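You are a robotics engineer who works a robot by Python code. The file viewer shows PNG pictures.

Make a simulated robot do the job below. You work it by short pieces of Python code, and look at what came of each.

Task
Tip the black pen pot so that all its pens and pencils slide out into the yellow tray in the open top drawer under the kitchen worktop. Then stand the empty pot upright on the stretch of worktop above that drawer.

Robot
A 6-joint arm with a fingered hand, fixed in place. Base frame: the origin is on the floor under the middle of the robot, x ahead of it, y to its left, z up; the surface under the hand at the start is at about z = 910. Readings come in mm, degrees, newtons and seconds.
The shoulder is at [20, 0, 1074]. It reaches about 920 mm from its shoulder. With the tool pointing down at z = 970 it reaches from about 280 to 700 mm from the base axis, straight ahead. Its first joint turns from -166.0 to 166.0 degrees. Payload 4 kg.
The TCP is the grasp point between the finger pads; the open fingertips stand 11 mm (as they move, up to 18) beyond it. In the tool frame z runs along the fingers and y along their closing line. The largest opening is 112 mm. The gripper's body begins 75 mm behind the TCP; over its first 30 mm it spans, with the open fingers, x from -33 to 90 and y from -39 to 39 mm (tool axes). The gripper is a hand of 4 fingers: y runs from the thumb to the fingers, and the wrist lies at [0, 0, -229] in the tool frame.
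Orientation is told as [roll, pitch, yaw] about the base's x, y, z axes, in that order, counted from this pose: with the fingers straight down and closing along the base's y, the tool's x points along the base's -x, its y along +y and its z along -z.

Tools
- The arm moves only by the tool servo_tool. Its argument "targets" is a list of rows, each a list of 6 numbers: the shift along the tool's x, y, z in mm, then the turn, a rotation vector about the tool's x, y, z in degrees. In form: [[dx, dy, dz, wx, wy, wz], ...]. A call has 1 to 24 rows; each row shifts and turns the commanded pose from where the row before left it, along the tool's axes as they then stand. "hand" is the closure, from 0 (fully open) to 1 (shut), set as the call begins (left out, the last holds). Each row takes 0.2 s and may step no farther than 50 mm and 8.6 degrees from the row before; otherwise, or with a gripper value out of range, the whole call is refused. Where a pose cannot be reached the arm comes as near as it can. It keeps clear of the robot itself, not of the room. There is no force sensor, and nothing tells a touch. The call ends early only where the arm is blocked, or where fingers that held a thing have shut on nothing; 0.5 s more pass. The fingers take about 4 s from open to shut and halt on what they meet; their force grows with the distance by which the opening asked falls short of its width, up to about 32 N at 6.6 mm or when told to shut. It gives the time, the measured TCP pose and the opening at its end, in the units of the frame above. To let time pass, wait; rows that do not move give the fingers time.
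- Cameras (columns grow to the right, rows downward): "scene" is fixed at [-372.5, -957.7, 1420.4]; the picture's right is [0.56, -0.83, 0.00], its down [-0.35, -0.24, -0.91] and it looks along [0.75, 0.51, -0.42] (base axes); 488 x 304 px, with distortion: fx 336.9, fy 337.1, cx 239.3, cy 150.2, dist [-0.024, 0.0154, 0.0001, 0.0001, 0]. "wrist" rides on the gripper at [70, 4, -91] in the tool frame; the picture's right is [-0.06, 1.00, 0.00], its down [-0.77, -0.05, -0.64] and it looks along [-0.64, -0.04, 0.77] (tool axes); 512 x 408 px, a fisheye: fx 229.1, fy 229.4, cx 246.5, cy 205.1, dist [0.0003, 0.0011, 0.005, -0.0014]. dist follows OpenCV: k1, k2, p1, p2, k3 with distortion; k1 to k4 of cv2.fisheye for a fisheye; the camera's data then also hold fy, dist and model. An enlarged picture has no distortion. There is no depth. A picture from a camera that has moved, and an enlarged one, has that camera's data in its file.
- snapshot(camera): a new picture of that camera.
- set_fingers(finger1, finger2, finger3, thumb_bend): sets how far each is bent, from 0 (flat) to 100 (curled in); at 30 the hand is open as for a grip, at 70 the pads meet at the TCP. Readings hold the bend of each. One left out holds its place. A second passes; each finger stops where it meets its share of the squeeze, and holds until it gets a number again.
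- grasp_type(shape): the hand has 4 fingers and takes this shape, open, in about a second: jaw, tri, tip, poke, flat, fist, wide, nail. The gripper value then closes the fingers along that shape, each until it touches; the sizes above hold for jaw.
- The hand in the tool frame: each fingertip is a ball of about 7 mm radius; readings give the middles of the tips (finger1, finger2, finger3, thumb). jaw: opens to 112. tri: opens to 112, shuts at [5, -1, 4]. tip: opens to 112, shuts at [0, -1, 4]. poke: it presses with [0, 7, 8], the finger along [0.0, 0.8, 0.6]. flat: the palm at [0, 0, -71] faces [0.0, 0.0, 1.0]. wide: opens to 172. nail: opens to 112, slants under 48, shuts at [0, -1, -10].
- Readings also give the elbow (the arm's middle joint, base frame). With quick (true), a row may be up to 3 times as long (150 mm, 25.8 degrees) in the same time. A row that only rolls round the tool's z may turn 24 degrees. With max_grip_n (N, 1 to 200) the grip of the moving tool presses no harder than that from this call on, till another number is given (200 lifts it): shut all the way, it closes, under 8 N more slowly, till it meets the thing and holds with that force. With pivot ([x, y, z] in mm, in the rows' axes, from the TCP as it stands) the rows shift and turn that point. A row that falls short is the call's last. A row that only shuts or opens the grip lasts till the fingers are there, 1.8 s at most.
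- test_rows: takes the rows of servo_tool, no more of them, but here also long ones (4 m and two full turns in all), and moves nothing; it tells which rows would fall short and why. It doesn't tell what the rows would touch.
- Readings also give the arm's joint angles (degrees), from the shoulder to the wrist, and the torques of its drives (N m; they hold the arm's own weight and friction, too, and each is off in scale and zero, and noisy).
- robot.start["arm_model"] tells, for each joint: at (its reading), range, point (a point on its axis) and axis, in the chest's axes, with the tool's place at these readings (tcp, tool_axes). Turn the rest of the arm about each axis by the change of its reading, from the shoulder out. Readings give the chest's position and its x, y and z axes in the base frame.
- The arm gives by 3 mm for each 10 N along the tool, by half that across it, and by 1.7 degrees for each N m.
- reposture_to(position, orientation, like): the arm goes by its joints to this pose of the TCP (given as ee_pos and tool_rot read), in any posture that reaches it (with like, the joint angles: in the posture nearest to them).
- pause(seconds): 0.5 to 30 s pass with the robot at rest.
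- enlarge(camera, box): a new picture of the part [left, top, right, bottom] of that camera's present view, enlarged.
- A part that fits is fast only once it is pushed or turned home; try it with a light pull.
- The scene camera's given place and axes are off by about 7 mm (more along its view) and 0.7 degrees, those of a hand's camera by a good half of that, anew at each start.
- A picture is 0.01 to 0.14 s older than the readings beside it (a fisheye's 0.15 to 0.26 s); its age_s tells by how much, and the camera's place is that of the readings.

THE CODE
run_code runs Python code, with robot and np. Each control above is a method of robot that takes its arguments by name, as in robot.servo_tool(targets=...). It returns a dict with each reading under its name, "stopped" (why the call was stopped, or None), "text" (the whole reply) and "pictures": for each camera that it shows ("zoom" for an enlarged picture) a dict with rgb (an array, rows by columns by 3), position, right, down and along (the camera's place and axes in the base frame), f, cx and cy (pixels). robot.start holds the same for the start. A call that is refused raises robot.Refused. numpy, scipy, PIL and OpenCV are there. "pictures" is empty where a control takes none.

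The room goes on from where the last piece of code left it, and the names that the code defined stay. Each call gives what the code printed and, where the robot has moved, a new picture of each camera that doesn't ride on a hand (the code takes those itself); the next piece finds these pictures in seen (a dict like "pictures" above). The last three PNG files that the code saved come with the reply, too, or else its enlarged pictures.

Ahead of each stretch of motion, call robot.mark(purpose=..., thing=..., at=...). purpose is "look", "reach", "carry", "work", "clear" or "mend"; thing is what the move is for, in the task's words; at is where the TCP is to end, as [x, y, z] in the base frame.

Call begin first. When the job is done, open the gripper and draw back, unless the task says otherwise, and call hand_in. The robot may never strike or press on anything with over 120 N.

Request:
begin()

```text
The code runs in /workdir/runs/start0.
t: 0.0
ee_pos: [398.6, -33.6, 1241.9]
tool_rot: [0.0, 0.0, 0.0]
finger_gap: 112.0
shape: jaw
bend: [30.0, 30.0, 30.0, 30.0]
fingertips: [[19.1, 61.3, 4.7], [-0.5, 61.6, 5.0], [-19.0, 61.5, 4.7], [0.1, -63.9, 2.2]]
joint angles: [5.1, 5.8, 0.0, 88.6, -0.3, 85.6, -94.8]
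joint torques: [0.0, -12.43, -1.33, -4.01, -0.08, -0.07, 0.06]
elbow: [97.8, -10.1, 1457.3]
chest position: [-1.4, 0.7, 1075.1]
chest axes: [[1.0, 0.0, 0.0], [0.0, 1.0, 0.0], [0.0, 0.0, 1.0]]
at 0 s; pictures: scene
```

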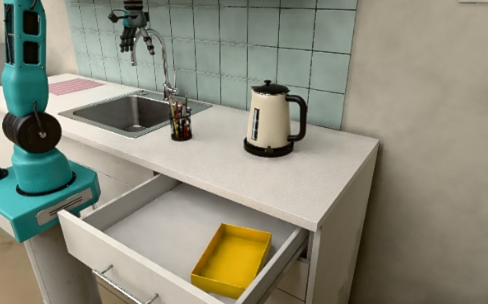

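```python
from PIL import Image
print({k:v for k,v in robot.start.items() if k not in('pictures',)})
for k,p in robot.start['pictures'].items(): print(k,{a:b for a,b in p.items() if a!='rgb'})
w0=robot.snapshot(camera='wrist')
print(w0['text'])
pw=w0['pictures']['wrist']; print({a:b for a,b in pw.items() if a!='rgb'})
Image.fromarray(pw['rgb']).resize((1024,816),Image.LANCZOS).save('w0.png')
z1=robot.enlarge(camera='scene',box=[150,85,215,150]); p=z1['pictures']['zoom'];print({a:b for a,b in p.items() if a!='rgb'},p['rgb'].shape)
Image.fromarray(p['rgb']).save('z1.png')
z2=robot.enlarge(camera='scene',box=[0,0,488,304]); p=z2['pictures']['zoom'];print({a:b for a,b in p.items() if a!='rgb'},p['rgb'].shape)
Image.fromarray(p['rgb']).save('z2.png')
```

```text
{'stopped': None, 'text': 't: 0.0\nee_pos: [398.6, -33.6, 1241.9]\ntool_rot: [0.0, 0.0, 0.0]\nfinger_gap: 112.0\nshape: jaw\nbend: [30.0, 30.0, 30.0, 30.0]\nfingertips: [[19.1, 61.3, 4.7], [-0.5, 61.6, 5.0], [-19.0, 61.5, 4.7], [0.1, -63.9, 2.2]]\njoint angles: [5.1, 5.8, 0.0, 88.6, -0.3, 85.6, -94.8]\njoint torques: [0.0, -12.43, -1.33, -4.01, -0.08, -0.07, 0.06]\nelbow: [97.8, -10.1, 1457.3]\nchest position: [-1.4, 0.7, 1075.1]\nchest axes: [[1.0, 0.0, 0.0], [0.0, 1.0, 0.0], [0.0, 0.0, 1.0]]', 't': 0.0, 'ee_pos': [398.6, -33.6, 1241.9], 'tool_rot': [0.0, 0.0, 0.0], 'finger_gap': 112.0, 'shape': 'jaw', 'bend': [30.0, 30.0, 30.0, 30.0], 'fingertips': [[19.1, 61.3, 4.7], [-0.5, 61.6, 5.0], [-19.0, 61.5, 4.7], [0.1, -63.9, 2.2]], 'joint angles': [5.1, 5.8, 0.0, 88.6, -0.3, 85.6, -94.8], 'joint torques': [0.0, -12.43, -1.33, -4.01, -0.08, -0.07, 0.06], 'elbow': [97.8, -10.1, 1457.3], 'chest position': [-1.4, 0.7, 1075.1], 'chest axes': [[1.0, 0.0, 0.0], [0.0, 1.0, 0.0], [0.0, 0.0, 1.0]], 'arm_model': {'at': [5.1, 5.78,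 0.0, 88.59, -0.3, 85.64, -94.8], 'range': [[-164.0, 164.0], [-84.0, 118.0], [0.0, 0.0], [2.0, 147.0], [-84.0, 84.0], [-115.0, 115.0], [-172.0, 172.0]], 'point': [[20.0, 0.0, -164.7], [20.0, 0.0, 0.0], [31.7, -1.0, 115.9], [95.9, -6.8, 382.7], [321.1, -26.9, 402.8], [398.3, -33.4, 396.9], [398.2, -33.3, 326.9]], 'axis': [[0.0, 0.0, -1.0], [0.0889, 0.996, 0.0], [0.0, 0.0, 0.0], [0.0889, 0.996, 0.0], [-0.0759, 0.0068, -0.9971], [0.0837, 0.9965, 0.0004], [-0.0001, 0.0004, -1.0]], 'slides': [False, False, False, False, False, False, False], 'tcp': [398.2, -33.3, 168.2], 'tool_axes': [[-1.0, 0.0, 0.0001], [0.0, 1.0, 0.0004], [-0.0001, 0.0004, -1.0]]}}
scene {'position': array([-372.5, -957.7, 1420.4]), 'right': array([ 0.5607, -0.828 ,  0.    ]), 'down': array([-0.3491, -0.2364, -0.9068]), 'along': array([ 0.7508,  0.5085, -0.4216]), 'f': 336.9, 'cx': 239.3, 'cy': 150.2, 'fy': 337.1, 'dist': array([-0.024 ,  0.0154,  0.0001,  0.0001,  0.    ]), 'model': 'radial', 'age_s': 0.105}
wrist {'position': array([ 327.3,  -26.4, 1333. ]), 'right': array([6.210e-02, 9.981e-01, 5.000e-04]), 'down': array([ 0.7657, -0.048 ,  0.6414]), 'along': array([ 0.6401, -0.0394, -0.7673]), 'f': 229.1, 'cx': 246.5, 'cy': 205.1, 'fy': 229.4, 'dist': array([ 0.0003,  0.0011,  0.005 , -0.0014]), 'model': 'fisheye', 'age_s': 0.18}
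taken
{'position': array([ 327.3,  -26.4, 1333. ]), 'right': array([6.210e-02, 9.981e-01, 5.000e-04]), 'down': array([ 0.7657, -0.048 ,  0.6414]), 'along': array([ 0.6401, -0.0394, -0.7673]), 'f': 229.1, 'cx': 246.5, 'cy': 205.1, 'fy': 229.4, 'dist': array([ 0.0003,  0.0011,  0.005 , -0.0014]), 'model': 'fisheye', 'age_s': 0.18}
{'position': array([-372.5, -957.7, 1420.4]), 'right': array([ 0.5607, -0.828 ,  0.    ]), 'down': array([-0.3491, -0.2364, -0.9068]), 'along': array([ 0.7508,  0.5085, -0.4216]), 'f': 1593.1, 'cx': 512.9, 'cy': 308.9, 'age_s': 0.105} (308, 488, 3)
{'position': array([-372.5, -957.7, 1420.4]), 'right': array([ 0.5607, -0.828 ,  0.    ]), 'down': array([-0.3491, -0.2364, -0.9068]), 'along': array([ 0.7508,  0.5085, -0.4216]), 'f': 333.7, 'cx': 239.2, 'cy': 152.2, 'age_s': 0.105} (308, 488, 3)
at 0 s; pictures: w0.png, z1.png, z2.png
```

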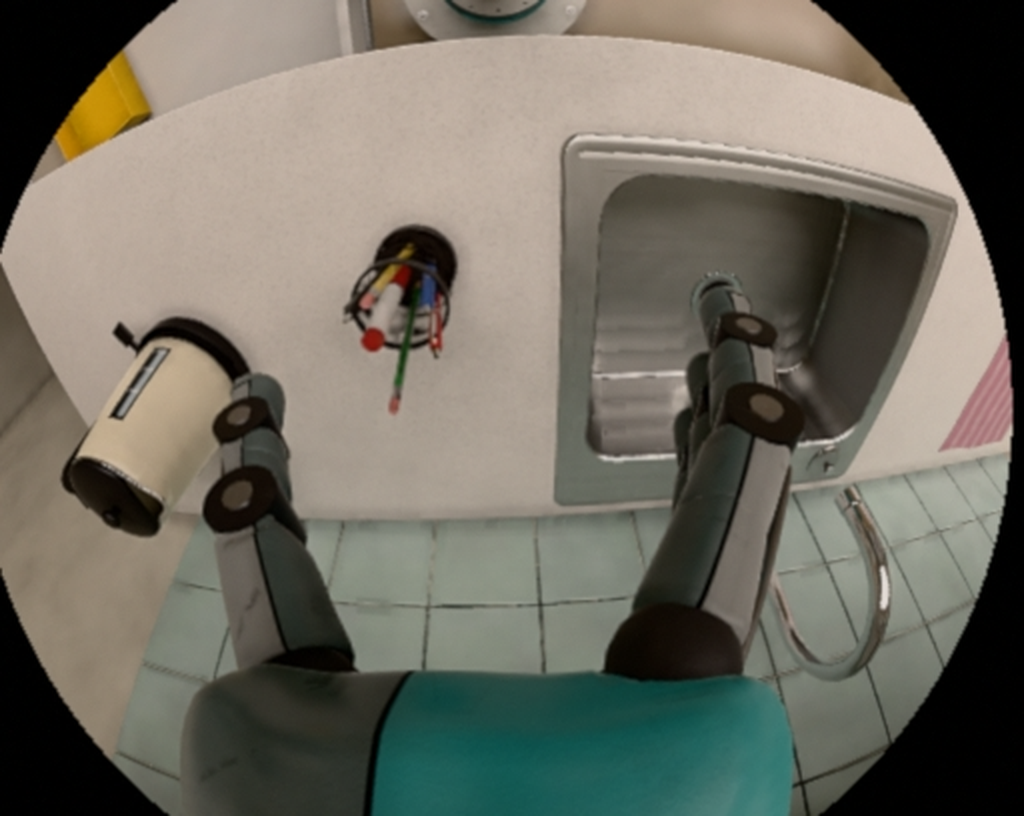

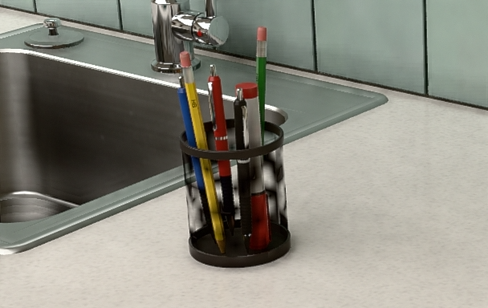

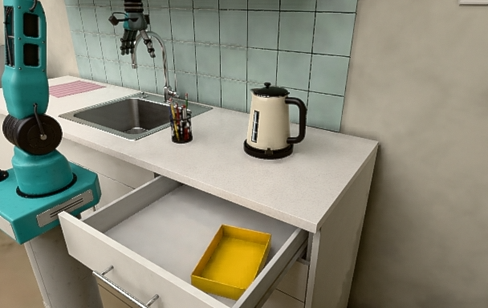

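```python
import cv2
def zoom(cam,box,name,s=2):
    p=robot.enlarge(camera=cam,box=box)['pictures']['zoom']
    im=Image.fromarray(p['rgb']); im.resize((im.width*s,im.height*s),Image.LANCZOS).save(name)
    p['s']=s
    print(name,{a:b for a,b in p.items() if a!='rgb'},p['rgb'].shape)
    return p
def ray(p,u,v,s=None):
    s=s or p.get('s',1)
    u=(u+0.5)/s-0.5; v=(v+0.5)/s-0.5
    K=np.array([[p['f'],0,p['cx']],[0,p.get('fy',p['f']),p['cy']],[0,0,1]])
    pt=np.array([[[u,v]]],float)
    if p.get('model')=='fisheye': x,y=cv2.fisheye.undistortPoints(pt,K,np.array(p['dist']))[0,0]
    elif p.get('model')=='radial': x,y=cv2.undistortPoints(pt,K,np.array(p['dist']))[0,0]
    else: x,y=(u-K[0,2])/K[0,0],(v-K[1,2])/K[1,1]
    d=x*np.array(p['right'])+y*np.array(p['down'])+np.array(p['along'])
    return np.array(p['position'],float),d/np.linalg.norm(d)
def onz(p,u,v,z,s=None):
    o,d=ray(p,u,v,s); return o+d*(z-o[2])/d[2]
def tri(*rs):
    A=np.zeros((3,3));b=np.zeros(3)
    for o,d in rs:
        M=np.eye(3)-np.outer(d,d);A+=M;b+=M@o
    x=np.linalg.solve(A,b)
    return x,[np.linalg.norm(np.cross(x-o,d)) for o,d in rs]
def proj(p,X,s=None):
    s=s or p.get('s',1)
    X=np.atleast_2d(np.array(X,float))-p['position']
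    c=np.stack([X@p['right'],X@p['down'],X@p['along']],1)
    K=np.array([[p['f'],0,p['cx']],[0,p.get('fy',p['f']),p['cy']],[0,0,1]])
    if p.get('model')=='fisheye': uv=cv2.fisheye.projectPoints(c[:,None],np.zeros(3),np.zeros(3),K,np.array(p['dist']))[0][:,0]
    else: uv=cv2.projectPoints(c[:,None],np.zeros(3),np.zeros(3),K,np.array(p.get('dist',np.zeros(5))))[0][:,0]
    return (uv+0.5)*s-0.5
np.set_printoptions(precision=1,suppress=True)
pw['s']=2
zp=zoom('scene',[140,90,222,145],'zp.png')
zt=zoom('scene',[165,215,300,304],'zt.png')
zw=zoom('wrist',[140,100,260,220],'zw.png')
```

```text
zp.png {'position': array([-372.5, -957.7, 1420.4]), 'right': array([ 0.6, -0.8,  0. ]), 'down': array([-0.3, -0.2, -0.9]), 'along': array([ 0.8,  0.5, -0.4]), 'f': 1882.6, 'cx': 570.4, 'cy': 337.2, 'age_s': 0.105, 's': 2} (308, 488, 3)
zt.png {'position': array([-372.5, -957.7, 1420.4]), 'right': array([ 0.6, -0.8,  0. ]), 'down': array([-0.3, -0.2, -0.9]), 'along': array([ 0.8,  0.5, -0.4]), 'f': 1158.8, 'cx': 267.6, 'cy': -223.2, 'age_s': 0.105, 's': 2} (308, 488, 3)
zw.png {'position': array([ 327.3,  -26.4, 1333. ]), 'right': array([0.1, 1. , 0. ]), 'down': array([ 0.8, -0. ,  0.6]), 'along': array([ 0.6, -0. , -0.8]), 'f': 842.4, 'cx': 458.1, 'cy': 452.1, 'age_s': 0.18, 's': 2} (512, 512, 3)
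at 0 s; pictures: zp.png, zt.png, zw.png
```

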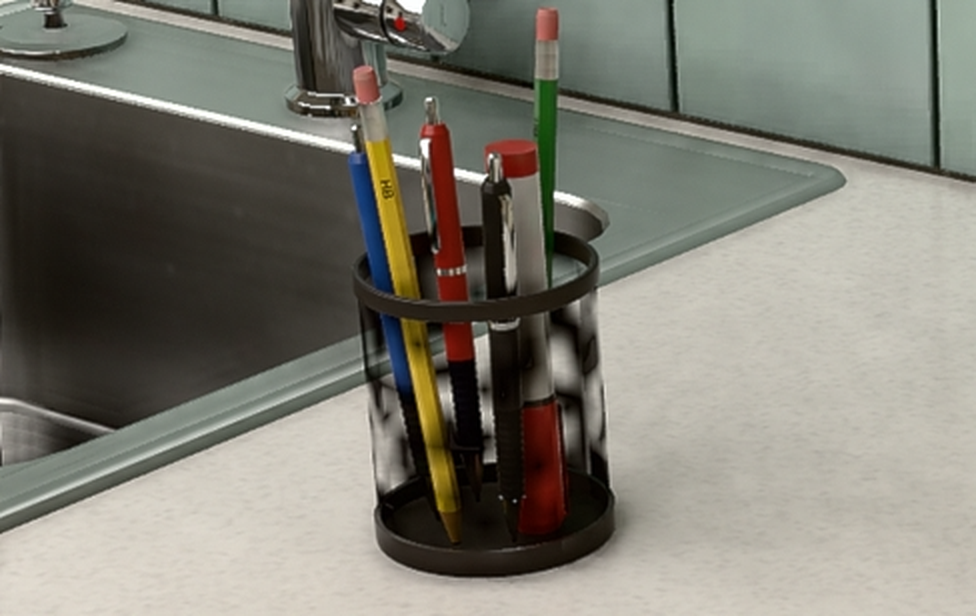

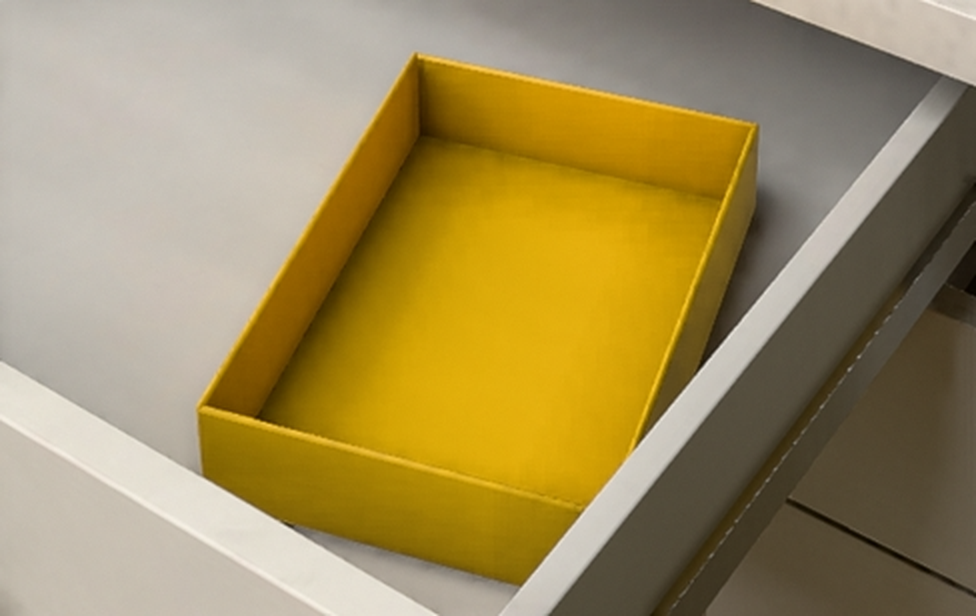

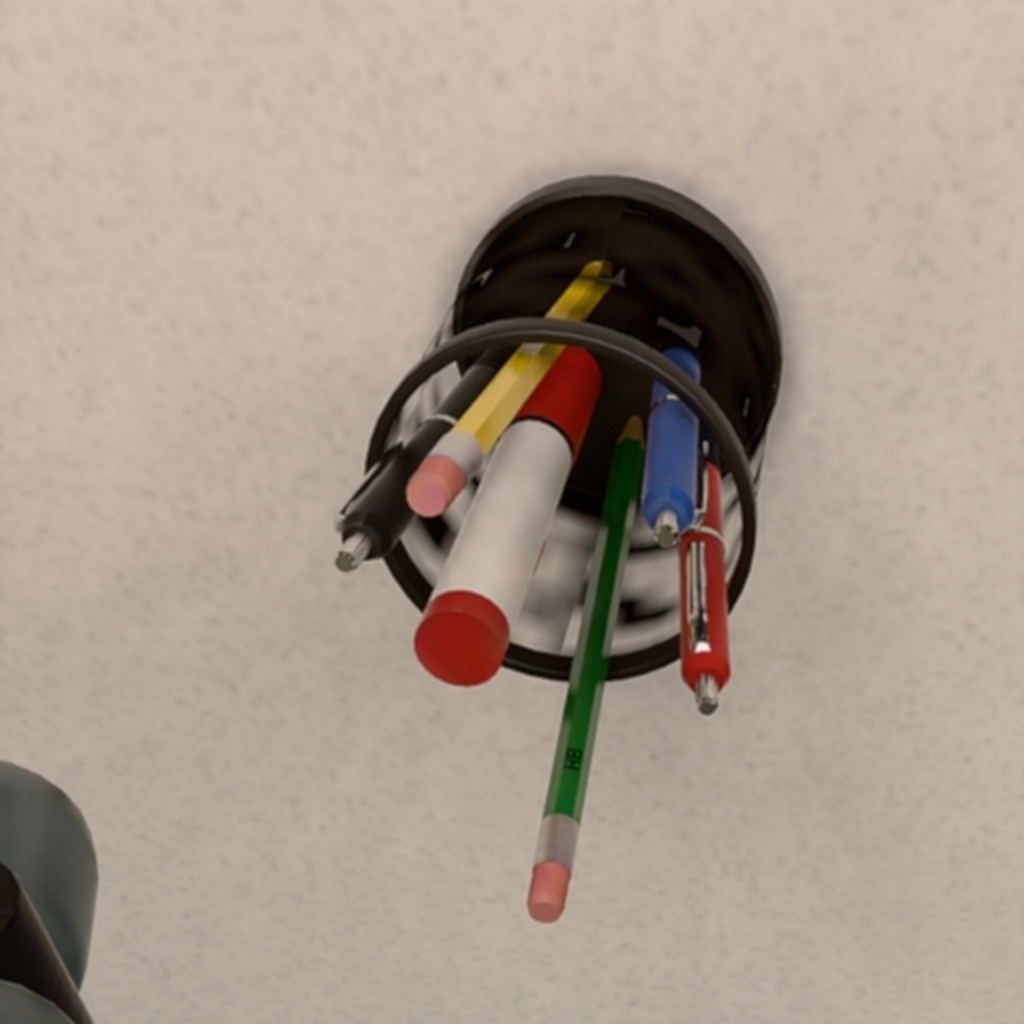

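```python
for n,a,b in [('green',(547,12),(546,908)),('yellow',(364,70),(428,497)),('marker',(511,147),(461,645)),('red',(431,98),(707,706)),('blue',(355,125),(666,537)),('black',(495,155),(345,562))]:
    print(n,tri(ray(zp,*a),ray(zw,*b)))
from scipy.optimize import least_squares
def circ(P):
    P=np.array(P)[:,:2]
    r=least_squares(lambda q:np.linalg.norm(P-q[:2],axis=1)-q[2],[*P.mean(0),40]);return r.x,np.abs(r.fun).max()
rimw=[(550,319),(450,339),(392,395),(366,470),(388,570),(520,671),(600,680),(730,610),(757,520),(735,430),(660,352)]
rims=[(352,272),(599,262),(478,226),(400,299),(470,305),(560,292),(570,236)]
for z in (995,1000,1005,1010,1015):
    print(z,circ([onz(zw,*a,z) for a in rimw]),circ([onz(zp,*a,z) for a in rims]))
bw=[(610,176),(530,193),(480,245),(700,203),(760,270),(783,350)]
bs=[(377,540),(420,567),(490,576),(560,568),(613,535)]
for z in (905,910,915):
    print(z,circ([onz(zw,*a,z) for a in bw]),circ([onz(zp,*a,z) for a in bs]))
zA=zoom('scene',[40,140,220,304],'zA.png')
zB=zoom('scene',[220,70,400,304],'zB.png',3)
zC=zoom('wrist',[0,0,200,140],'zC.png')
```

```text
green (array([ 527. , -109.2, 1092.7]), [np.float64(2.384107185119662), np.float64(2.3841071851196642)])
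yellow (array([ 442.2, -109.8, 1093.8]), [np.float64(1.7539716984747489), np.float64(1.753971698474645)])
marker (array([ 489.9, -123.7, 1058.5]), [np.float64(2.5126594681143244), np.float64(2.5126594681145478)])
red (array([ 501.9,  -77.8, 1064.9]), [np.float64(2.0845980327979237), np.float64(2.0845980327979703)])
blue (array([ 465.5,  -79.6, 1065.4]), [np.float64(1.460806572893437), np.float64(1.460806572893376)])
black (array([ 468. , -138.1, 1064.2]), [np.float64(2.075458143639283), np.float64(2.075458143639063)])
995 (array([ 493. , -113.9,   42.8]), np.float64(0.8561928777402841)) (array([536.9, -61.1,  42.9]), np.float64(1.2364062500873558))
1000 (array([ 490.5, -112.6,   42.2]), np.float64(0.8435273020384813)) (array([526.3, -71.6,  42.4]), np.float64(1.221873968999681))
1005 (array([ 488. , -111.3,   41.6]), np.float64(0.8308617271439545)) (array([515.6, -82.2,  41.9]), np.float64(1.2073416930927365))
1010 (array([ 485.6, -110. ,   40.9]), np.float64(0.8181961528552293)) (array([504.9, -92.7,  41.3]), np.float64(1.1928094112433456))
1015 (array([ 483.1, -108.7,   40.3]), np.float64(0.8055305770023935)) (array([ 494.2, -103.3,   40.8]), np.float64(1.178277133259435))
905 (array([ 490. , -112.4,   41.2]), np.float64(0.32092621155535994)) (array([519.3, -79.3,  42. ]), np.float64(1.5362905077823967))
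910 (array([ 488.1, -111.4,   40.7]), np.float64(0.3171770735517825)) (array([510.7, -87.8,  41.6]), np.float64(1.521386644178527))
915 (array([ 486.2, -110.4,   40.2]), np.float64(0.3134279353689209)) (array([502. , -96.3,  41.2]), np.float64(1.506482779924653))
zA.png {'position': array([-372.5, -957.7, 1420.4]), 'right': array([ 0.6, -0.8,  0. ]), 'down': array([-0.3, -0.2, -0.9]), 'along': array([ 0.8,  0.5, -0.4]), 'f': 628.1, 'cx': 449.4, 'cy': 19.1, 'age_s': 0.105, 's': 2} (308, 488, 3)
zB.png {'position': array([-372.5, -957.7, 1420.4]), 'right': array([ 0.6, -0.8,  0. ]), 'down': array([-0.3, -0.2, -0.9]), 'along': array([ 0.8,  0.5, -0.4]), 'f': 441.0, 'cx': 158.3, 'cy': 105.4, 'age_s': 0.105, 's': 3} (308, 488, 3)
zC.png {'position': array([ 327.3,  -26.4, 1333. ]), 'right': array([0.1, 1. , 0. ]), 'down': array([ 0.8, -0. ,  0.6]), 'along': array([ 0.6, -0. , -0.8]), 'f': 264.9, 'cx': 567.9, 'cy': 567.9, 'age_s': 0.18, 's': 2} (512, 512, 3)
at 0 s; pictures: zA.png, zB.png, zC.png
```

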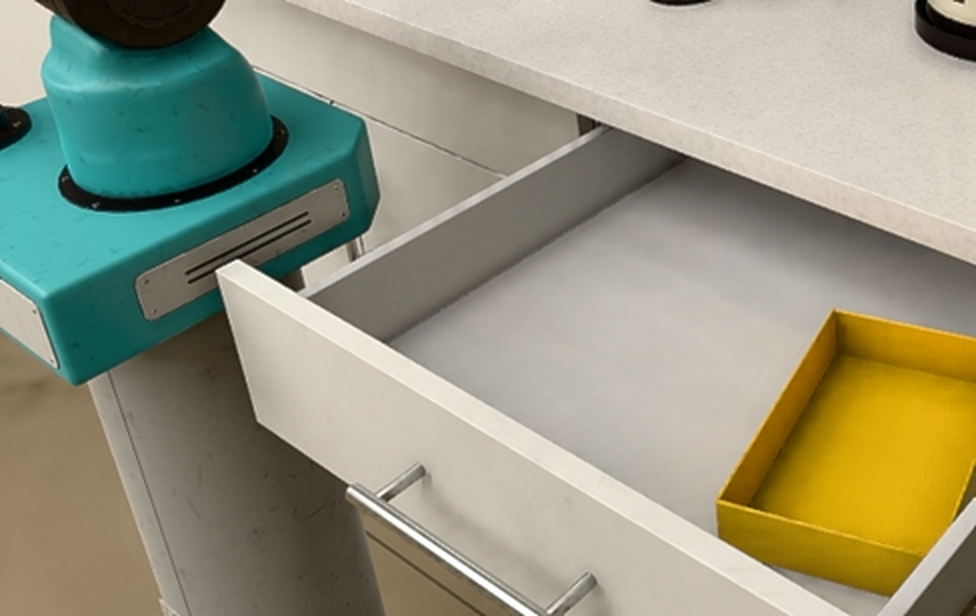

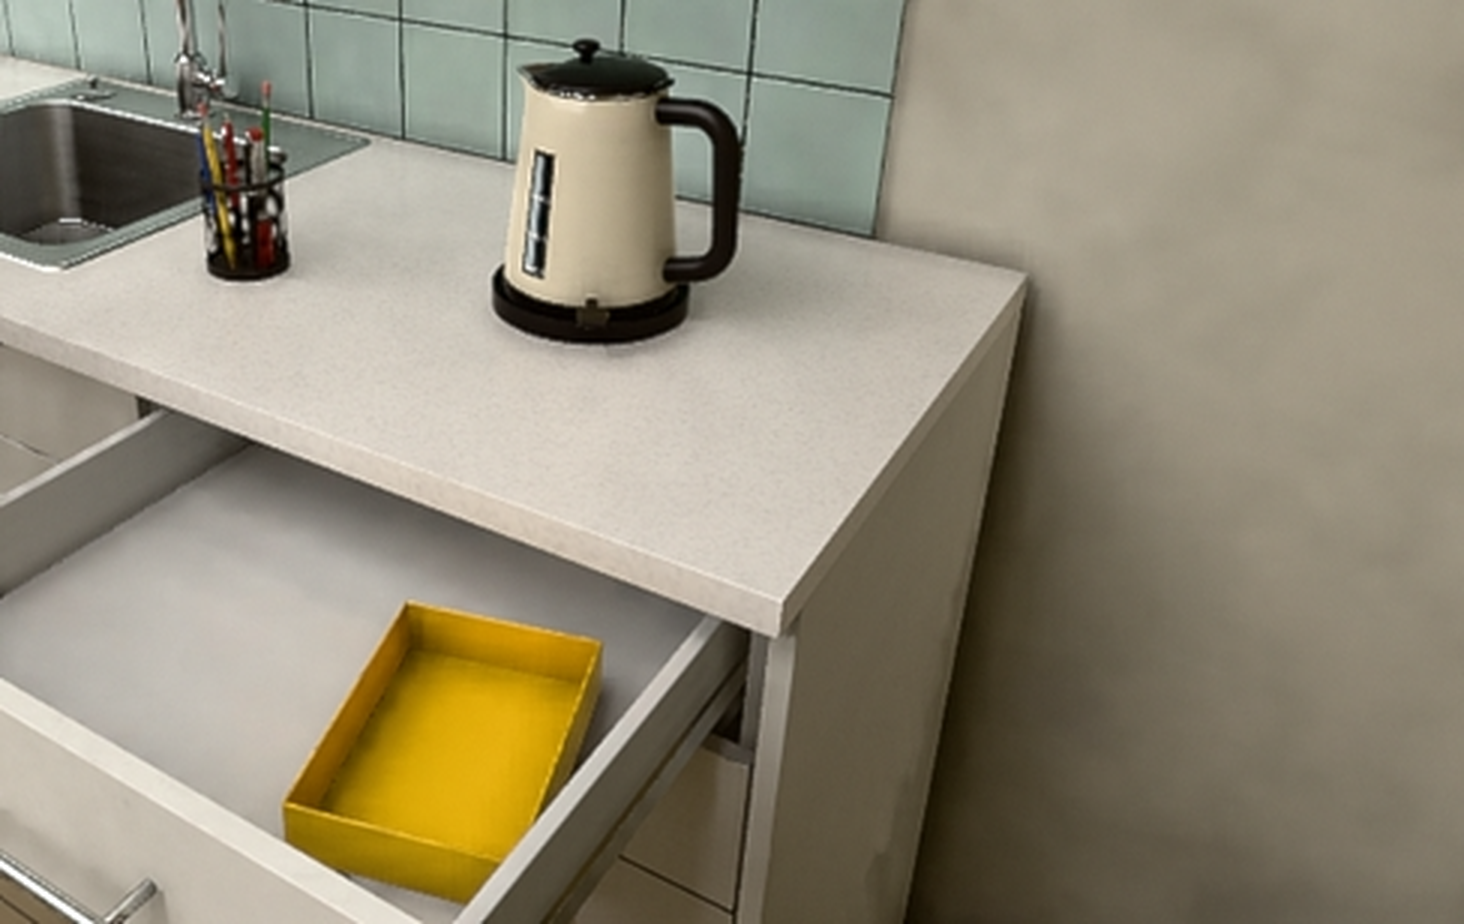

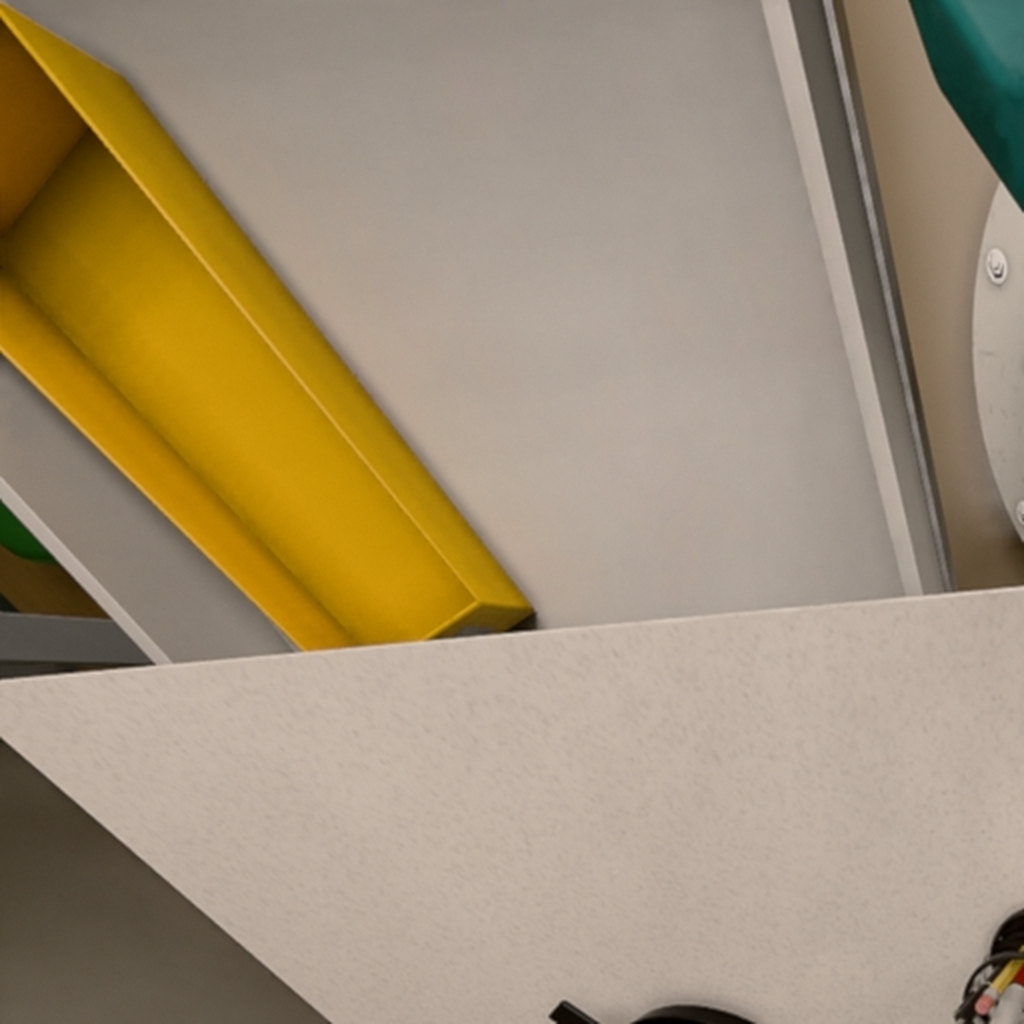

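```python
print('tray far-left top',tri(ray(zt,416,54),ray(zC,478,601)))
print('tray near-left top',tri(ray(zt,200,408),ray(zC,3,5)))
for z in (800,810,820,830):
    P=[onz(zt,*a,z) for a in [(416,54),(757,124),(200,408)]]
    print(z,P,np.linalg.norm(P[0]-P[1]),np.linalg.norm(P[0]-P[2]), onz(zC,478,601,z),onz(zC,3,5,z))
for z in (910,922):
    print('edge scene',[onz(zB,*a,z) for a in [(0,318),(781,601),(1027,273)]])
    print('edge wrist',[onz(zC,*a,z) for a in [(0,681),(1023,586),(0,737),(330,1023)]])
    print('kettle',circ([onz(zB,*a,z) for a in [(494,315),(540,337),(600,344),(660,335),(688,315)]]))
print('knob',tri(ray(zB,587,45),ray(pw,112,517)))
zH=zoom('scene',[95,0,175,65],'zH.png')
tcp=np.array(robot.start['ee_pos']);R0=np.diag([-1.,1,-1])
print(proj(zH,[tcp+R0@np.array(f) for f in robot.start['fingertips']]))
zD=zoom('wrist',[0,100,200,300],'zD.png')
zE=zoom('scene',[30,60,230,160],'zE.png',3)
```

```text
tray far-left top (array([ 252.5, -472.2,  821.9]), [np.float64(1.7145266864277446), np.float64(1.7145266864277269)])
tray near-left top (array([  57. , -525.9,  818.6]), [np.float64(1.4262378774744002), np.float64(1.426237877474516)])
800 [array([ 277.4, -454.8,  800. ]), array([ 319. , -600.3,  800. ]), array([  71.6, -513.3,  800. ])] 151.33806737210162 213.9353445351712 [ 248.  -489.8  800. ] [  46.1 -542.9  800. ]
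810 [array([ 266.9, -462.9,  810. ]), array([ 307.9, -606.1,  810. ]), array([  64.4, -520.5,  810. ])] 148.89870458402774 210.4869992009486 [ 249.5 -481.1  810. ] [  51.4 -533.2  810. ]
820 [array([ 256.4, -471. ,  820. ]), array([ 296.7, -611.8,  820. ]), array([  57.3, -527.6,  820. ])] 146.4593417959538 207.038653866726 [ 251.  -472.4  820. ] [  56.7 -523.6  820. ]
830 [array([ 246. , -479.1,  830. ]), array([ 285.6, -617.6,  830. ]), array([  50.1, -534.8,  830. ])] 144.01997900788018 203.59030853250334 [ 252.4 -463.7  830. ] [  62.  -513.9  830. ]
edge scene [array([291.1,  17. , 910. ]), array([ 294.6, -736.6,  910. ]), array([ 926.7, -734. ,  910. ])]
edge wrist [array([ 278.9, -712. ,  910. ]), array([277.6, -86.3, 910. ]), array([ 303.6, -750.9,  910. ]), array([ 505.7, -749.8,  910. ])]
kettle (array([ 629. , -407.6,   95.8]), np.float64(0.7384887227904784))
edge scene [array([275.5,  -5.9, 922. ]), array([ 278.9, -741.8,  922. ]), array([ 896.1, -739.3,  922. ])]
edge wrist [array([ 280.2, -692.6,  922. ]), array([279. , -84.6, 922. ]), array([ 304.3, -730.3,  922. ]), array([ 500.7, -729.3,  922. ])]
kettle (array([ 605.4, -420.5,   93.6]), np.float64(0.7211261340654858))
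knob (array([ 594.8, -412.9, 1152.8]), [np.float64(6.161322524207602), np.float64(6.16132252420758)])
zH.png {'position': array([-372.5, -957.7, 1420.4]), 'right': array([ 0.6, -0.8,  0. ]), 'down': array([-0.3, -0.2, -0.9]), 'along': array([ 0.8,  0.5, -0.4]), 'f': 1577.1, 'cx': 734.9, 'cy': 707.8, 'age_s': 0.105, 's': 2} (308, 488, 3)
[[382.2 507.2]
 [425.6 500.9]
 [465.9 493.5]
 [662.  525. ]]
zD.png {'position': array([ 327.3,  -26.4, 1333. ]), 'right': array([0.1, 1. , 0. ]), 'down': array([ 0.8, -0. ,  0.6]), 'along': array([ 0.6, -0. , -0.8]), 'f': 119.4, 'cx': 255.8, 'cy': 255.8, 'age_s': 0.18, 's': 2} (512, 512, 3)
zE.png {'position': array([-372.5, -957.7, 1420.4]), 'right': array([ 0.6, -0.8,  0. ]), 'down': array([-0.3, -0.2, -0.9]), 'along': array([ 0.8,  0.5, -0.4]), 'f': 814.9, 'cx': 510.4, 'cy': 251.9, 'age_s': 0.105, 's': 3} (308, 488, 3)
at 0 s; pictures: zH.png, zD.png, zE.png
```

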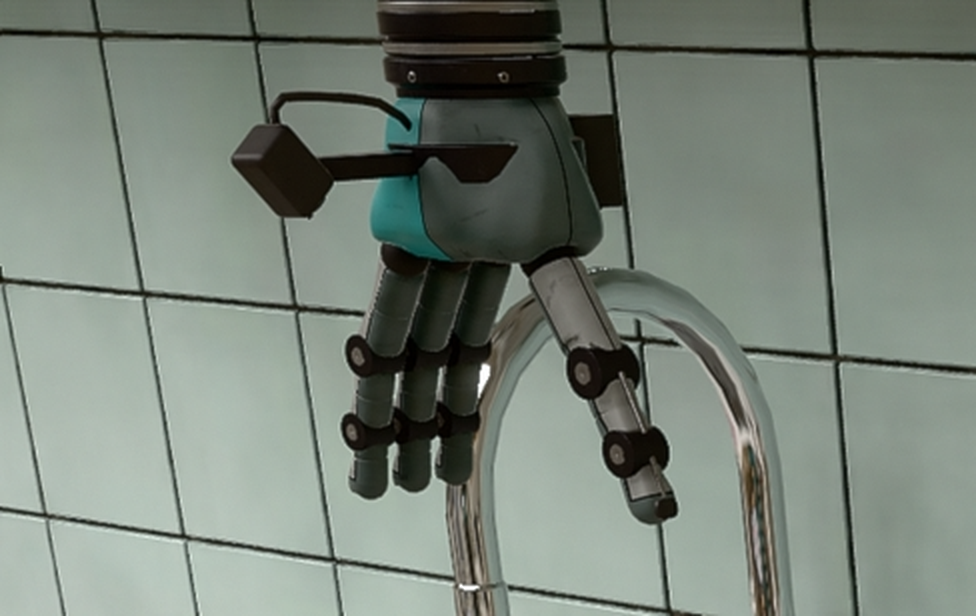

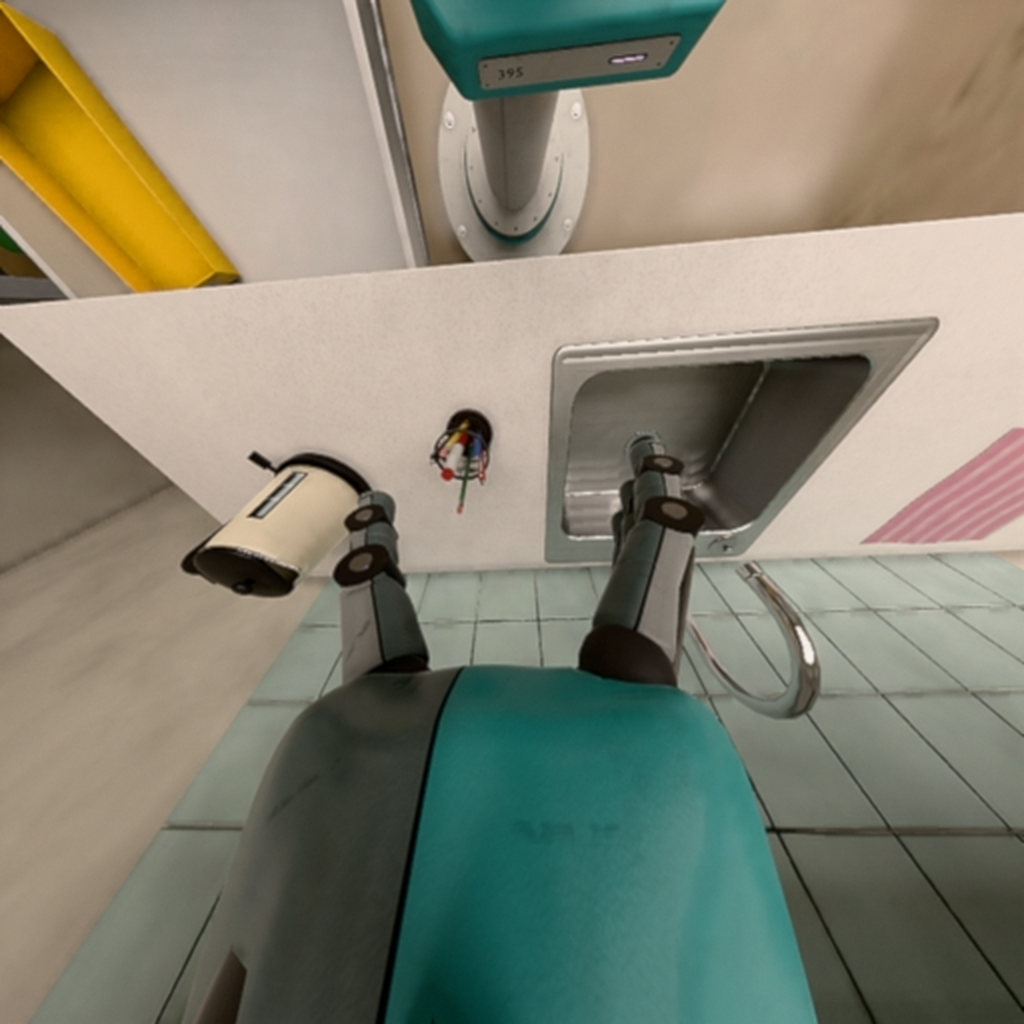

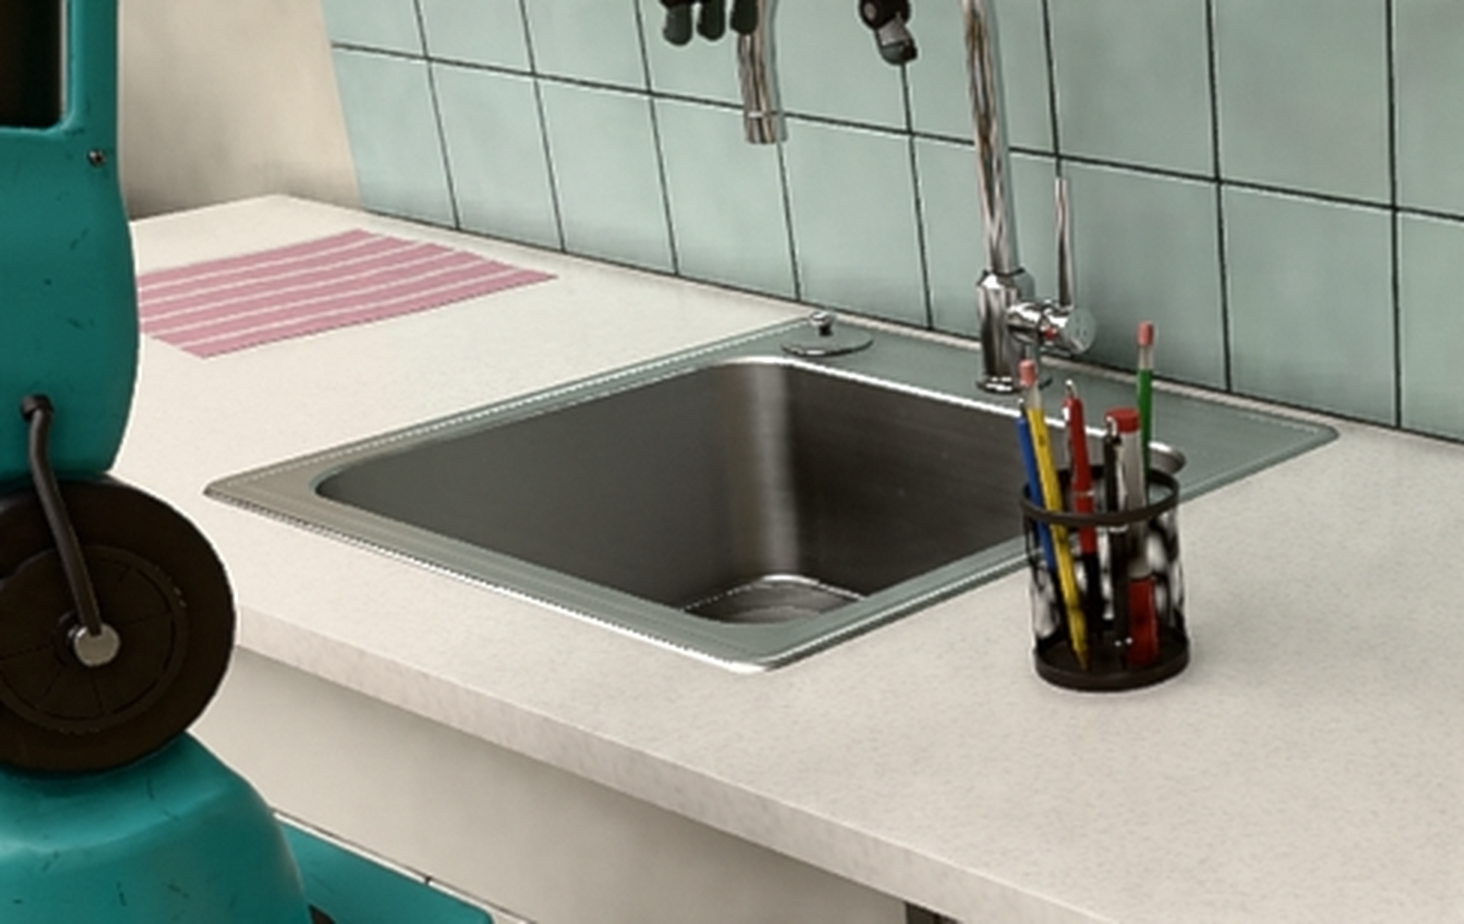

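```python
from scipy.spatial.transform import Rotation as Rot
def Rof(rpy): return Rot.from_euler('xyz',rpy,degrees=True).as_matrix()@R0
def corr(p,q,Rt=None):
    p=dict(p); Rt=np.eye(3) if Rt is None else Rt
    dR=Rot.from_rotvec(Rt@np.radians(q[3:6])).as_matrix()
    p['position']=np.array(p['position'])+Rt@q[:3]
    for k in('right','down','along'): p[k]=dR@np.array(p[k])
    return p
pairs=[(zp,a,zw,b) for a,b in [((547,12),(546,908)),((364,70),(428,497)),((511,147),(461,645)),((431,98),(707,706)),((355,125),(666,537)),((495,155),(345,562))]]
pairs+=[(zt,(416,54),zC,(478,601)),(zt,(200,408),zC,(3,5))]
planep=[(zE,(204,492),zD,(938,318)),(zE,(765,672),zD,(555,348)),(zE,(1339,434),zD,(546,561)),(zE,(557,276),zD,(862,542)),(zE,(200,358),zD,(1010,428))]
tips=[tcp+R0@np.array(f) for f in robot.start['fingertips']]
tipuv=np.array([(368,481),(412,474),(453,467),(647,504)])
def res(x):
    qs,qw,zw_,pot=x[:6],x[6:12],x[12],x[13:17]
    S=lambda p:corr(p,qs);W=lambda p:corr(p,qw,R0)
    r=list(qs[:3]/6)+list(qs[3:]/0.5)+list(qw[:3]/3)+list(qw[3:]/0.3)+[(zw_-910)/3]
    for a,ua,b,ub in pairs:
        (o1,d1),(o2,d2)=ray(S(a),*ua),ray(W(b),*ub);n=np.cross(d1,d2);r.append((o1-o2)@n/np.linalg.norm(n)/0.8)
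    for a,ua,b,ub in planep[:3]:
        r+=list((onz(S(a),*ua,zw_+1)-onz(W(b),*ub,zw_+1))[:2]/6)
    r+=list((proj(S(zH),tips)-tipuv).ravel()/4)
    for pp,pts,z in((W(zw),rimw,pot[3]),(S(zp),rims,pot[3]),(W(zw),bw,zw_),(S(zp),bs,zw_)):
        r+=[(np.linalg.norm(onz(pp,*a,z)[:2]-pot[:2])-pot[2])/1 for a in pts]
    e=[onz(S(zB),0,318,zw_),onz(S(zB),781,601,zw_),onz(W(zC),0,681,zw_),onz(W(zC),1023,586,zw_),onz(W(zD),1023,213,zw_)]
    e=np.array(e);A=np.c_[e[:,1],np.ones(5)];r+=list((e[:,0]-A@np.linalg.lstsq(A,e[:,0],rcond=None)[0])/1.5)
    return np.array(r)
sol=least_squares(res,np.r_[np.zeros(12),910,487,-110,41,1010]);x=sol.x
np.set_printoptions(precision=2,suppress=True)
print(x,sol.cost);print(sol.fun)
qs,qw,ZW=x[:6],x[6:12],x[12]
S=lambda p:corr(p,qs);W=lambda p,R=R0:corr(p,qw,R)
np.set_printoptions(precision=1,suppress=True)
for a,ua,b,ub in pairs: print(tri(ray(S(a),*ua),ray(W(b),*ub))[0])
zT=tri(ray(S(zt),416,54),ray(W(zC),478,601))[0][2]
P=[onz(S(zt),*a,zT) for a in [(416,54),(757,124),(200,408)]];print(P,P[1]+P[2]-P[0],(P[1]+P[2])/2,np.linalg.norm(P[0]-P[1]),np.linalg.norm(P[0]-P[2]))
for z in(750,755,760,765): print(z,onz(S(zt),421,135,z),onz(W(zC),533,611,z),onz(W(zC),127,80,z))
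print('edge',[onz(S(zB),*a,ZW) for a in [(0,318),(781,601),(1027,273)]])
print('kettle',circ([onz(S(zB),*a,ZW) for a in [(494,315),(540,337),(600,344),(660,335),(688,315)]]))
for z in (840,850,860,870,880):
    print(z,'left side',onz(S(zA),608,128,z),onz(S(zA),308,295,z),onz(W(zC),903,595,z),onz(W(zC),762,0,z),'right',onz(S(zt),942,78,z),onz(S(zt),500,614,z),'front',onz(S(zA),238,260,z),onz(S(zA),836,614,z))
```

```text
[  -0.06   -2.99   -1.25   -0.08    0.44   -0.12   -2.29   -0.96    0.68
   -0.02    0.06    0.02  912.08  488.99 -111.73   40.73 1007.53] 18.123892103359168
[-0.01 -0.5  -0.21 -0.16  0.88 -0.24 -0.76 -0.32  0.23 -0.05  0.21  0.05
  0.69  0.9   0.47 -0.49  0.31  1.02  0.38  0.46 -0.29  0.2   0.07  0.6
 -0.47  0.07 -0.83  0.14  0.32  0.    0.46 -0.13  0.34  0.4  -1.27  1.3
  0.86 -0.18 -0.13  0.57  0.04 -0.22 -0.31  0.12  1.44  1.94 -0.25 -0.07
 -0.23 -1.95 -0.88  1.19 -0.8  -0.33  0.07 -0.34  0.08 -0.55 -0.16  0.12
 -2.14 -0.65  1.63 -0.14 -1.59 -0.12  0.64  0.38  0.7 ]
[ 532.7 -111.2 1083.4]
[ 446.3 -112.3 1084.6]
[ 494.6 -126.2 1049. ]
[ 507.5  -79.2 1054.8]
[ 470.3  -81.2 1055.4]
[ 472.1 -140.9 1054.9]
[ 251.7 -477.2  814.5]
[  54.9 -530.9  812.8]
[array([ 251.5, -477.2,  814.5]), array([ 291.3, -617.9,  814.5]), array([  53.8, -532.1,  814.5])] [  93.6 -672.8  814.5] [ 172.5 -575.   814.5] 146.19051200840266 205.21477912761245
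750 [ 273.2 -461.8  750. ] [ 250.1 -495.2  750. ] [  42.9 -552.2  750. ]
755 [ 268.4 -465.5  755. ] [ 250.8 -491.2  755. ] [  45.4 -547.7  755. ]
760 [ 263.6 -469.2  760. ] [ 251.5 -487.2  760. ] [  47.8 -543.1  760. ]
765 [ 258.7 -473.   765. ] [ 252.2 -483.2  765. ] [  50.3 -538.6  765. ]
edge [array([276.7,  -6.5, 912.1]), array([ 279.8, -745.5,  912.1]), array([ 889.2, -746.3,  912.1])]
kettle (array([ 605.1, -425.2,   94.1]), np.float64(0.9227379494704735))
840 left side [ 326.8 -157.5  840. ] [  18.7 -156.6  840. ] [ 270.3 -176.   840. ] [  88.6 -174.6  840. ] right [ 328.4 -679.4  840. ] [  24.6 -678.   840. ] front [ 14.7 -69.6 840. ] [  10.7 -658.3  840. ]
850 left side [ 314.7 -171.4  850. ] [  11.9 -170.5  850. ] [ 271.5 -172.9  850. ] [  93.5 -171.6  850. ] right [ 316.3 -684.3  850. ] [  17.7 -682.8  850. ] front [  8. -85. 850.] [   4.1 -663.5  850. ]
860 left side [ 302.7 -185.3  860. ] [   5.2 -184.4  860. ] [ 272.8 -169.9  860. ] [  98.4 -168.6  860. ] right [ 304.1 -689.1  860. ] [  10.9 -687.7  860. ] front [   1.3 -100.4  860. ] [  -2.5 -668.7  860. ]
870 left side [ 290.6 -199.1  870. ] [  -1.6 -198.3  870. ] [ 274.  -166.9  870. ] [ 103.3 -165.6  870. ] right [ 292. -694.  870.] [   4.  -692.6  870. ] front [  -5.4 -115.8  870. ] [  -9.1 -673.9  870. ]
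880 left side [ 278.5 -213.   880. ] [  -8.3 -212.2  880. ] [ 275.2 -163.9  880. ] [ 108.2 -162.6  880. ] right [ 279.9 -698.9  880. ] [  -2.8 -697.5  880. ] front [ -12.1 -131.1  880. ] [ -15.7 -679.2  880. ]
at 0 s; pictures: none, as the robot has not moved
```

```python
am=robot.start['arm_model'];AT=np.array(am['at']);PT=np.array(am['point']);AX=np.array(am['axis']);RG=np.array(am['range'])
CH=np.array([0.4,-0.3,1073.7]);IDX=[0,1,3,4,5,6]
def fk(q6,pts=False):
    q=AT.copy();q[IDX]=q6
    R=np.eye(3);t=np.zeros(3);J=[]
    for i in IDX:
        J.append(R@PT[i]+t+CH)
        Ri=Rot.from_rotvec(AX[i]/np.linalg.norm(AX[i])*np.radians(q[i]-AT[i])).as_matrix()
        t=t+R@(PT[i]-Ri@PT[i]);R=R@Ri
    p=R@np.array(am['tcp'])+t+CH;Rt=R@np.array(am['tool_axes']).T
    return (p,Rt,np.array(J)) if pts else (p,Rt)
LO,HI=RG[IDX,0],RG[IDX,1]
def ik(p,R,q0):
    def f(q):
        pp,RR=fk(q);return np.r_[pp-p,3*np.degrees(Rot.from_matrix(RR@R.T).as_rotvec())]
    s=least_squares(f,np.clip(q0,LO+.01,HI-.01),bounds=(LO,HI),max_nfev=60);return s.x,np.linalg.norm(s.fun)
def Rgrip(psi,al):
    psi,al=np.radians([psi,al]);z=np.array([np.cos(psi)*np.cos(al),np.sin(psi)*np.cos(al),-np.sin(al)])
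    xx=np.array([np.cos(psi)*np.sin(al),np.sin(psi)*np.sin(al),np.cos(al)]);return np.c_[xx,np.cross(z,xx),z]
POT=np.array([489,-111.7,911.])
for al in (0,5,10,15,20):
    for psi in (-13,-30,-45,-60,-75,-90):
        R=Rgrip(psi,al);out=[]
        for back in(0,70):
            p=POT+[0,0,55]-back*R[:,2]
            b=min((ik(p,R,q0) for q0 in([0,30,135,40,-60,90],[0,30,135,-40,-100,90])),key=lambda r:round(r[1],1))
            out.append((b[0].round(),round(b[1],1)))
        print(al,psi,*out)
```

```text
0 -13 (array([  13.,   57.,  147.,    1., -115.,   91.]), np.float64(4.6)) (array([  13.,   59.,  147.,    1., -115.,   91.]), np.float64(72.2))
0 -30 (array([  12.,   56.,  147.,  -39., -115.,   55.]), np.float64(13.3)) (array([  10.,   58.,  147.,  -43., -115.,   52.]), np.float64(71.4))
0 -45 (array([  13.,   56.,  146.,  -60., -115.,   36.]), np.float64(42.4)) (array([-34.,  52., 134.,  77.,  -1., 172.]), np.float64(73.5))
0 -60 (array([-25.,  61., 118.,  84.,   2., 172.]), np.float64(38.1)) (array([-36.,  61., 119.,  84.,  13., 172.]), np.float64(45.1))
0 -75 (array([-25.,  62., 112.,  84.,  11., 172.]), np.float64(23.4)) (array([-34.,  62., 111.,  84.,  20., 172.]), np.float64(26.2))
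0 -90 (array([-24.,  62., 105.,  84.,  20., 170.]), np.float64(34.2)) (array([-32.,  62., 103.,  84.,  26., 170.]), np.float64(43.8))
5 -13 (array([  13.,   54.,  147.,    1., -107.,   91.]), np.float64(10.9)) (array([  14.,   59.,  147.,    2., -115.,   91.]), np.float64(74.5))
5 -30 (array([  12.,   57.,  147.,  -46., -115.,   48.]), np.float64(3.6)) (array([   9.,   57.,  147.,  -51., -115.,   44.]), np.float64(69.6))
5 -45 (array([  12.,   56.,  146.,  -67., -115.,   31.]), np.float64(34.4)) (array([-33.,  47., 138.,  72.,  -5., 172.]), np.float64(62.4))
5 -60 (array([-25.,  59., 120.,  81.,   1., 172.]), np.float64(31.7)) (array([-35.,  58., 121.,  81.,  13., 172.]), np.float64(39.0))
5 -75 (array([-25.,  62., 111.,  84.,  12., 172.]), np.float64(11.2)) (array([-34.,  61., 111.,  84.,  21., 172.]), np.float64(12.9))
5 -90 (array([-23.,  62., 103.,  84.,  22., 168.]), np.float64(21.4)) (array([-31.,  61., 101.,  84.,  28., 167.]), np.float64(32.5))
10 -13 (array([ 13.,  49., 147.,   2., -97.,  92.]), np.float64(14.7)) (array([  14.,   59.,  147.,    2., -115.,   92.]), np.float64(79.5))
10 -30 (array([  12.,   56.,  147.,  -56., -112.,   39.]), np.float64(7.0)) (array([-27.,  42., 147.,  68., -23., 172.]), np.float64(65.4))
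10 -45 (array([  12.,   56.,  147.,  -74., -115.,   25.]), np.float64(27.6)) (array([-32.,  44., 141.,  69.,  -9., 172.]), np.float64(50.4))
10 -60 (array([-24.,  55., 123.,  76.,  -1., 172.]), np.float64(24.8)) (array([-35.,  52., 125.,  76.,  11., 172.]), np.float64(32.1))
10 -75 (array([-25.,  60., 112.,  81.,  12., 172.]), np.float64(6.9)) (array([-34.,  59., 111.,  83.,  21., 172.]), np.float64(5.1))
10 -90 (array([-23.,  62., 100.,  84.,  24., 166.]), np.float64(9.0)) (array([-30.,  60.,  99.,  84.,  30., 165.]), np.float64(21.6))
15 -13 (array([ 13.,  44., 147.,   2., -85.,  92.]), np.float64(14.8)) (array([ 14.,  26., 147.,  -2., -51.,  88.]), np.float64(77.0))
15 -30 (array([  14.,   55.,  147.,  -69., -109.,   26.]), np.float64(11.2)) (array([-27.,  41., 147.,  66., -23., 172.]), np.float64(54.6))
15 -45 (array([  12.,   55.,  147.,  -83., -115.,   18.]), np.float64(22.3)) (array([-31.,  41., 143.,  66., -11., 172.]), np.float64(37.6))
15 -60 (array([-23.,  51., 126.,  72.,  -3., 172.]), np.float64(17.1)) (array([-34.,  48., 128.,  72.,   9., 172.]), np.float64(24.0))
15 -75 (array([-24.,  56., 114.,  76.,  12., 172.]), np.float64(3.5)) (array([-33.,  54., 114.,  78.,  21., 172.]), np.float64(2.0))
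15 -90 (array([-22.,  61.,  98.,  83.,  26., 164.]), np.float64(0.0)) (array([-30.,  58.,  97.,  84.,  32., 162.]), np.float64(11.1))
20 -13 (array([ 13.,  39., 147.,  -0., -75.,  90.]), np.float64(11.1)) (array([ 14.,  22., 147.,  -2., -44.,  88.]), np.float64(64.8))
20 -30 (array([-13.,  46., 147.,  68., -47., 172.]), np.float64(13.9)) (array([-26.,  38., 147.,  63., -23., 170.]), np.float64(45.9))
20 -45 (array([-19.,  46., 139.,  66., -24., 172.]), np.float64(13.0)) (array([-30.,  38., 145.,  64., -13., 172.]), np.float64(24.3))
20 -60 (array([-22.,  49., 128.,  68.,  -5., 172.]), np.float64(8.7)) (array([-33.,  44., 130.,  68.,   7., 172.]), np.float64(15.0))
20 -75 (array([-23.,  53., 116.,  72.,  11., 172.]), np.float64(0.0)) (array([-32.,  50., 115.,  74.,  21., 171.]), np.float64(0.0))
20 -90 (array([-22.,  57., 100.,  78.,  27., 164.]), np.float64(0.0)) (array([-29.,  57.,  94.,  84.,  34., 158.]), np.float64(1.2))
at 0 s; pictures: none, as the robot has not moved
```

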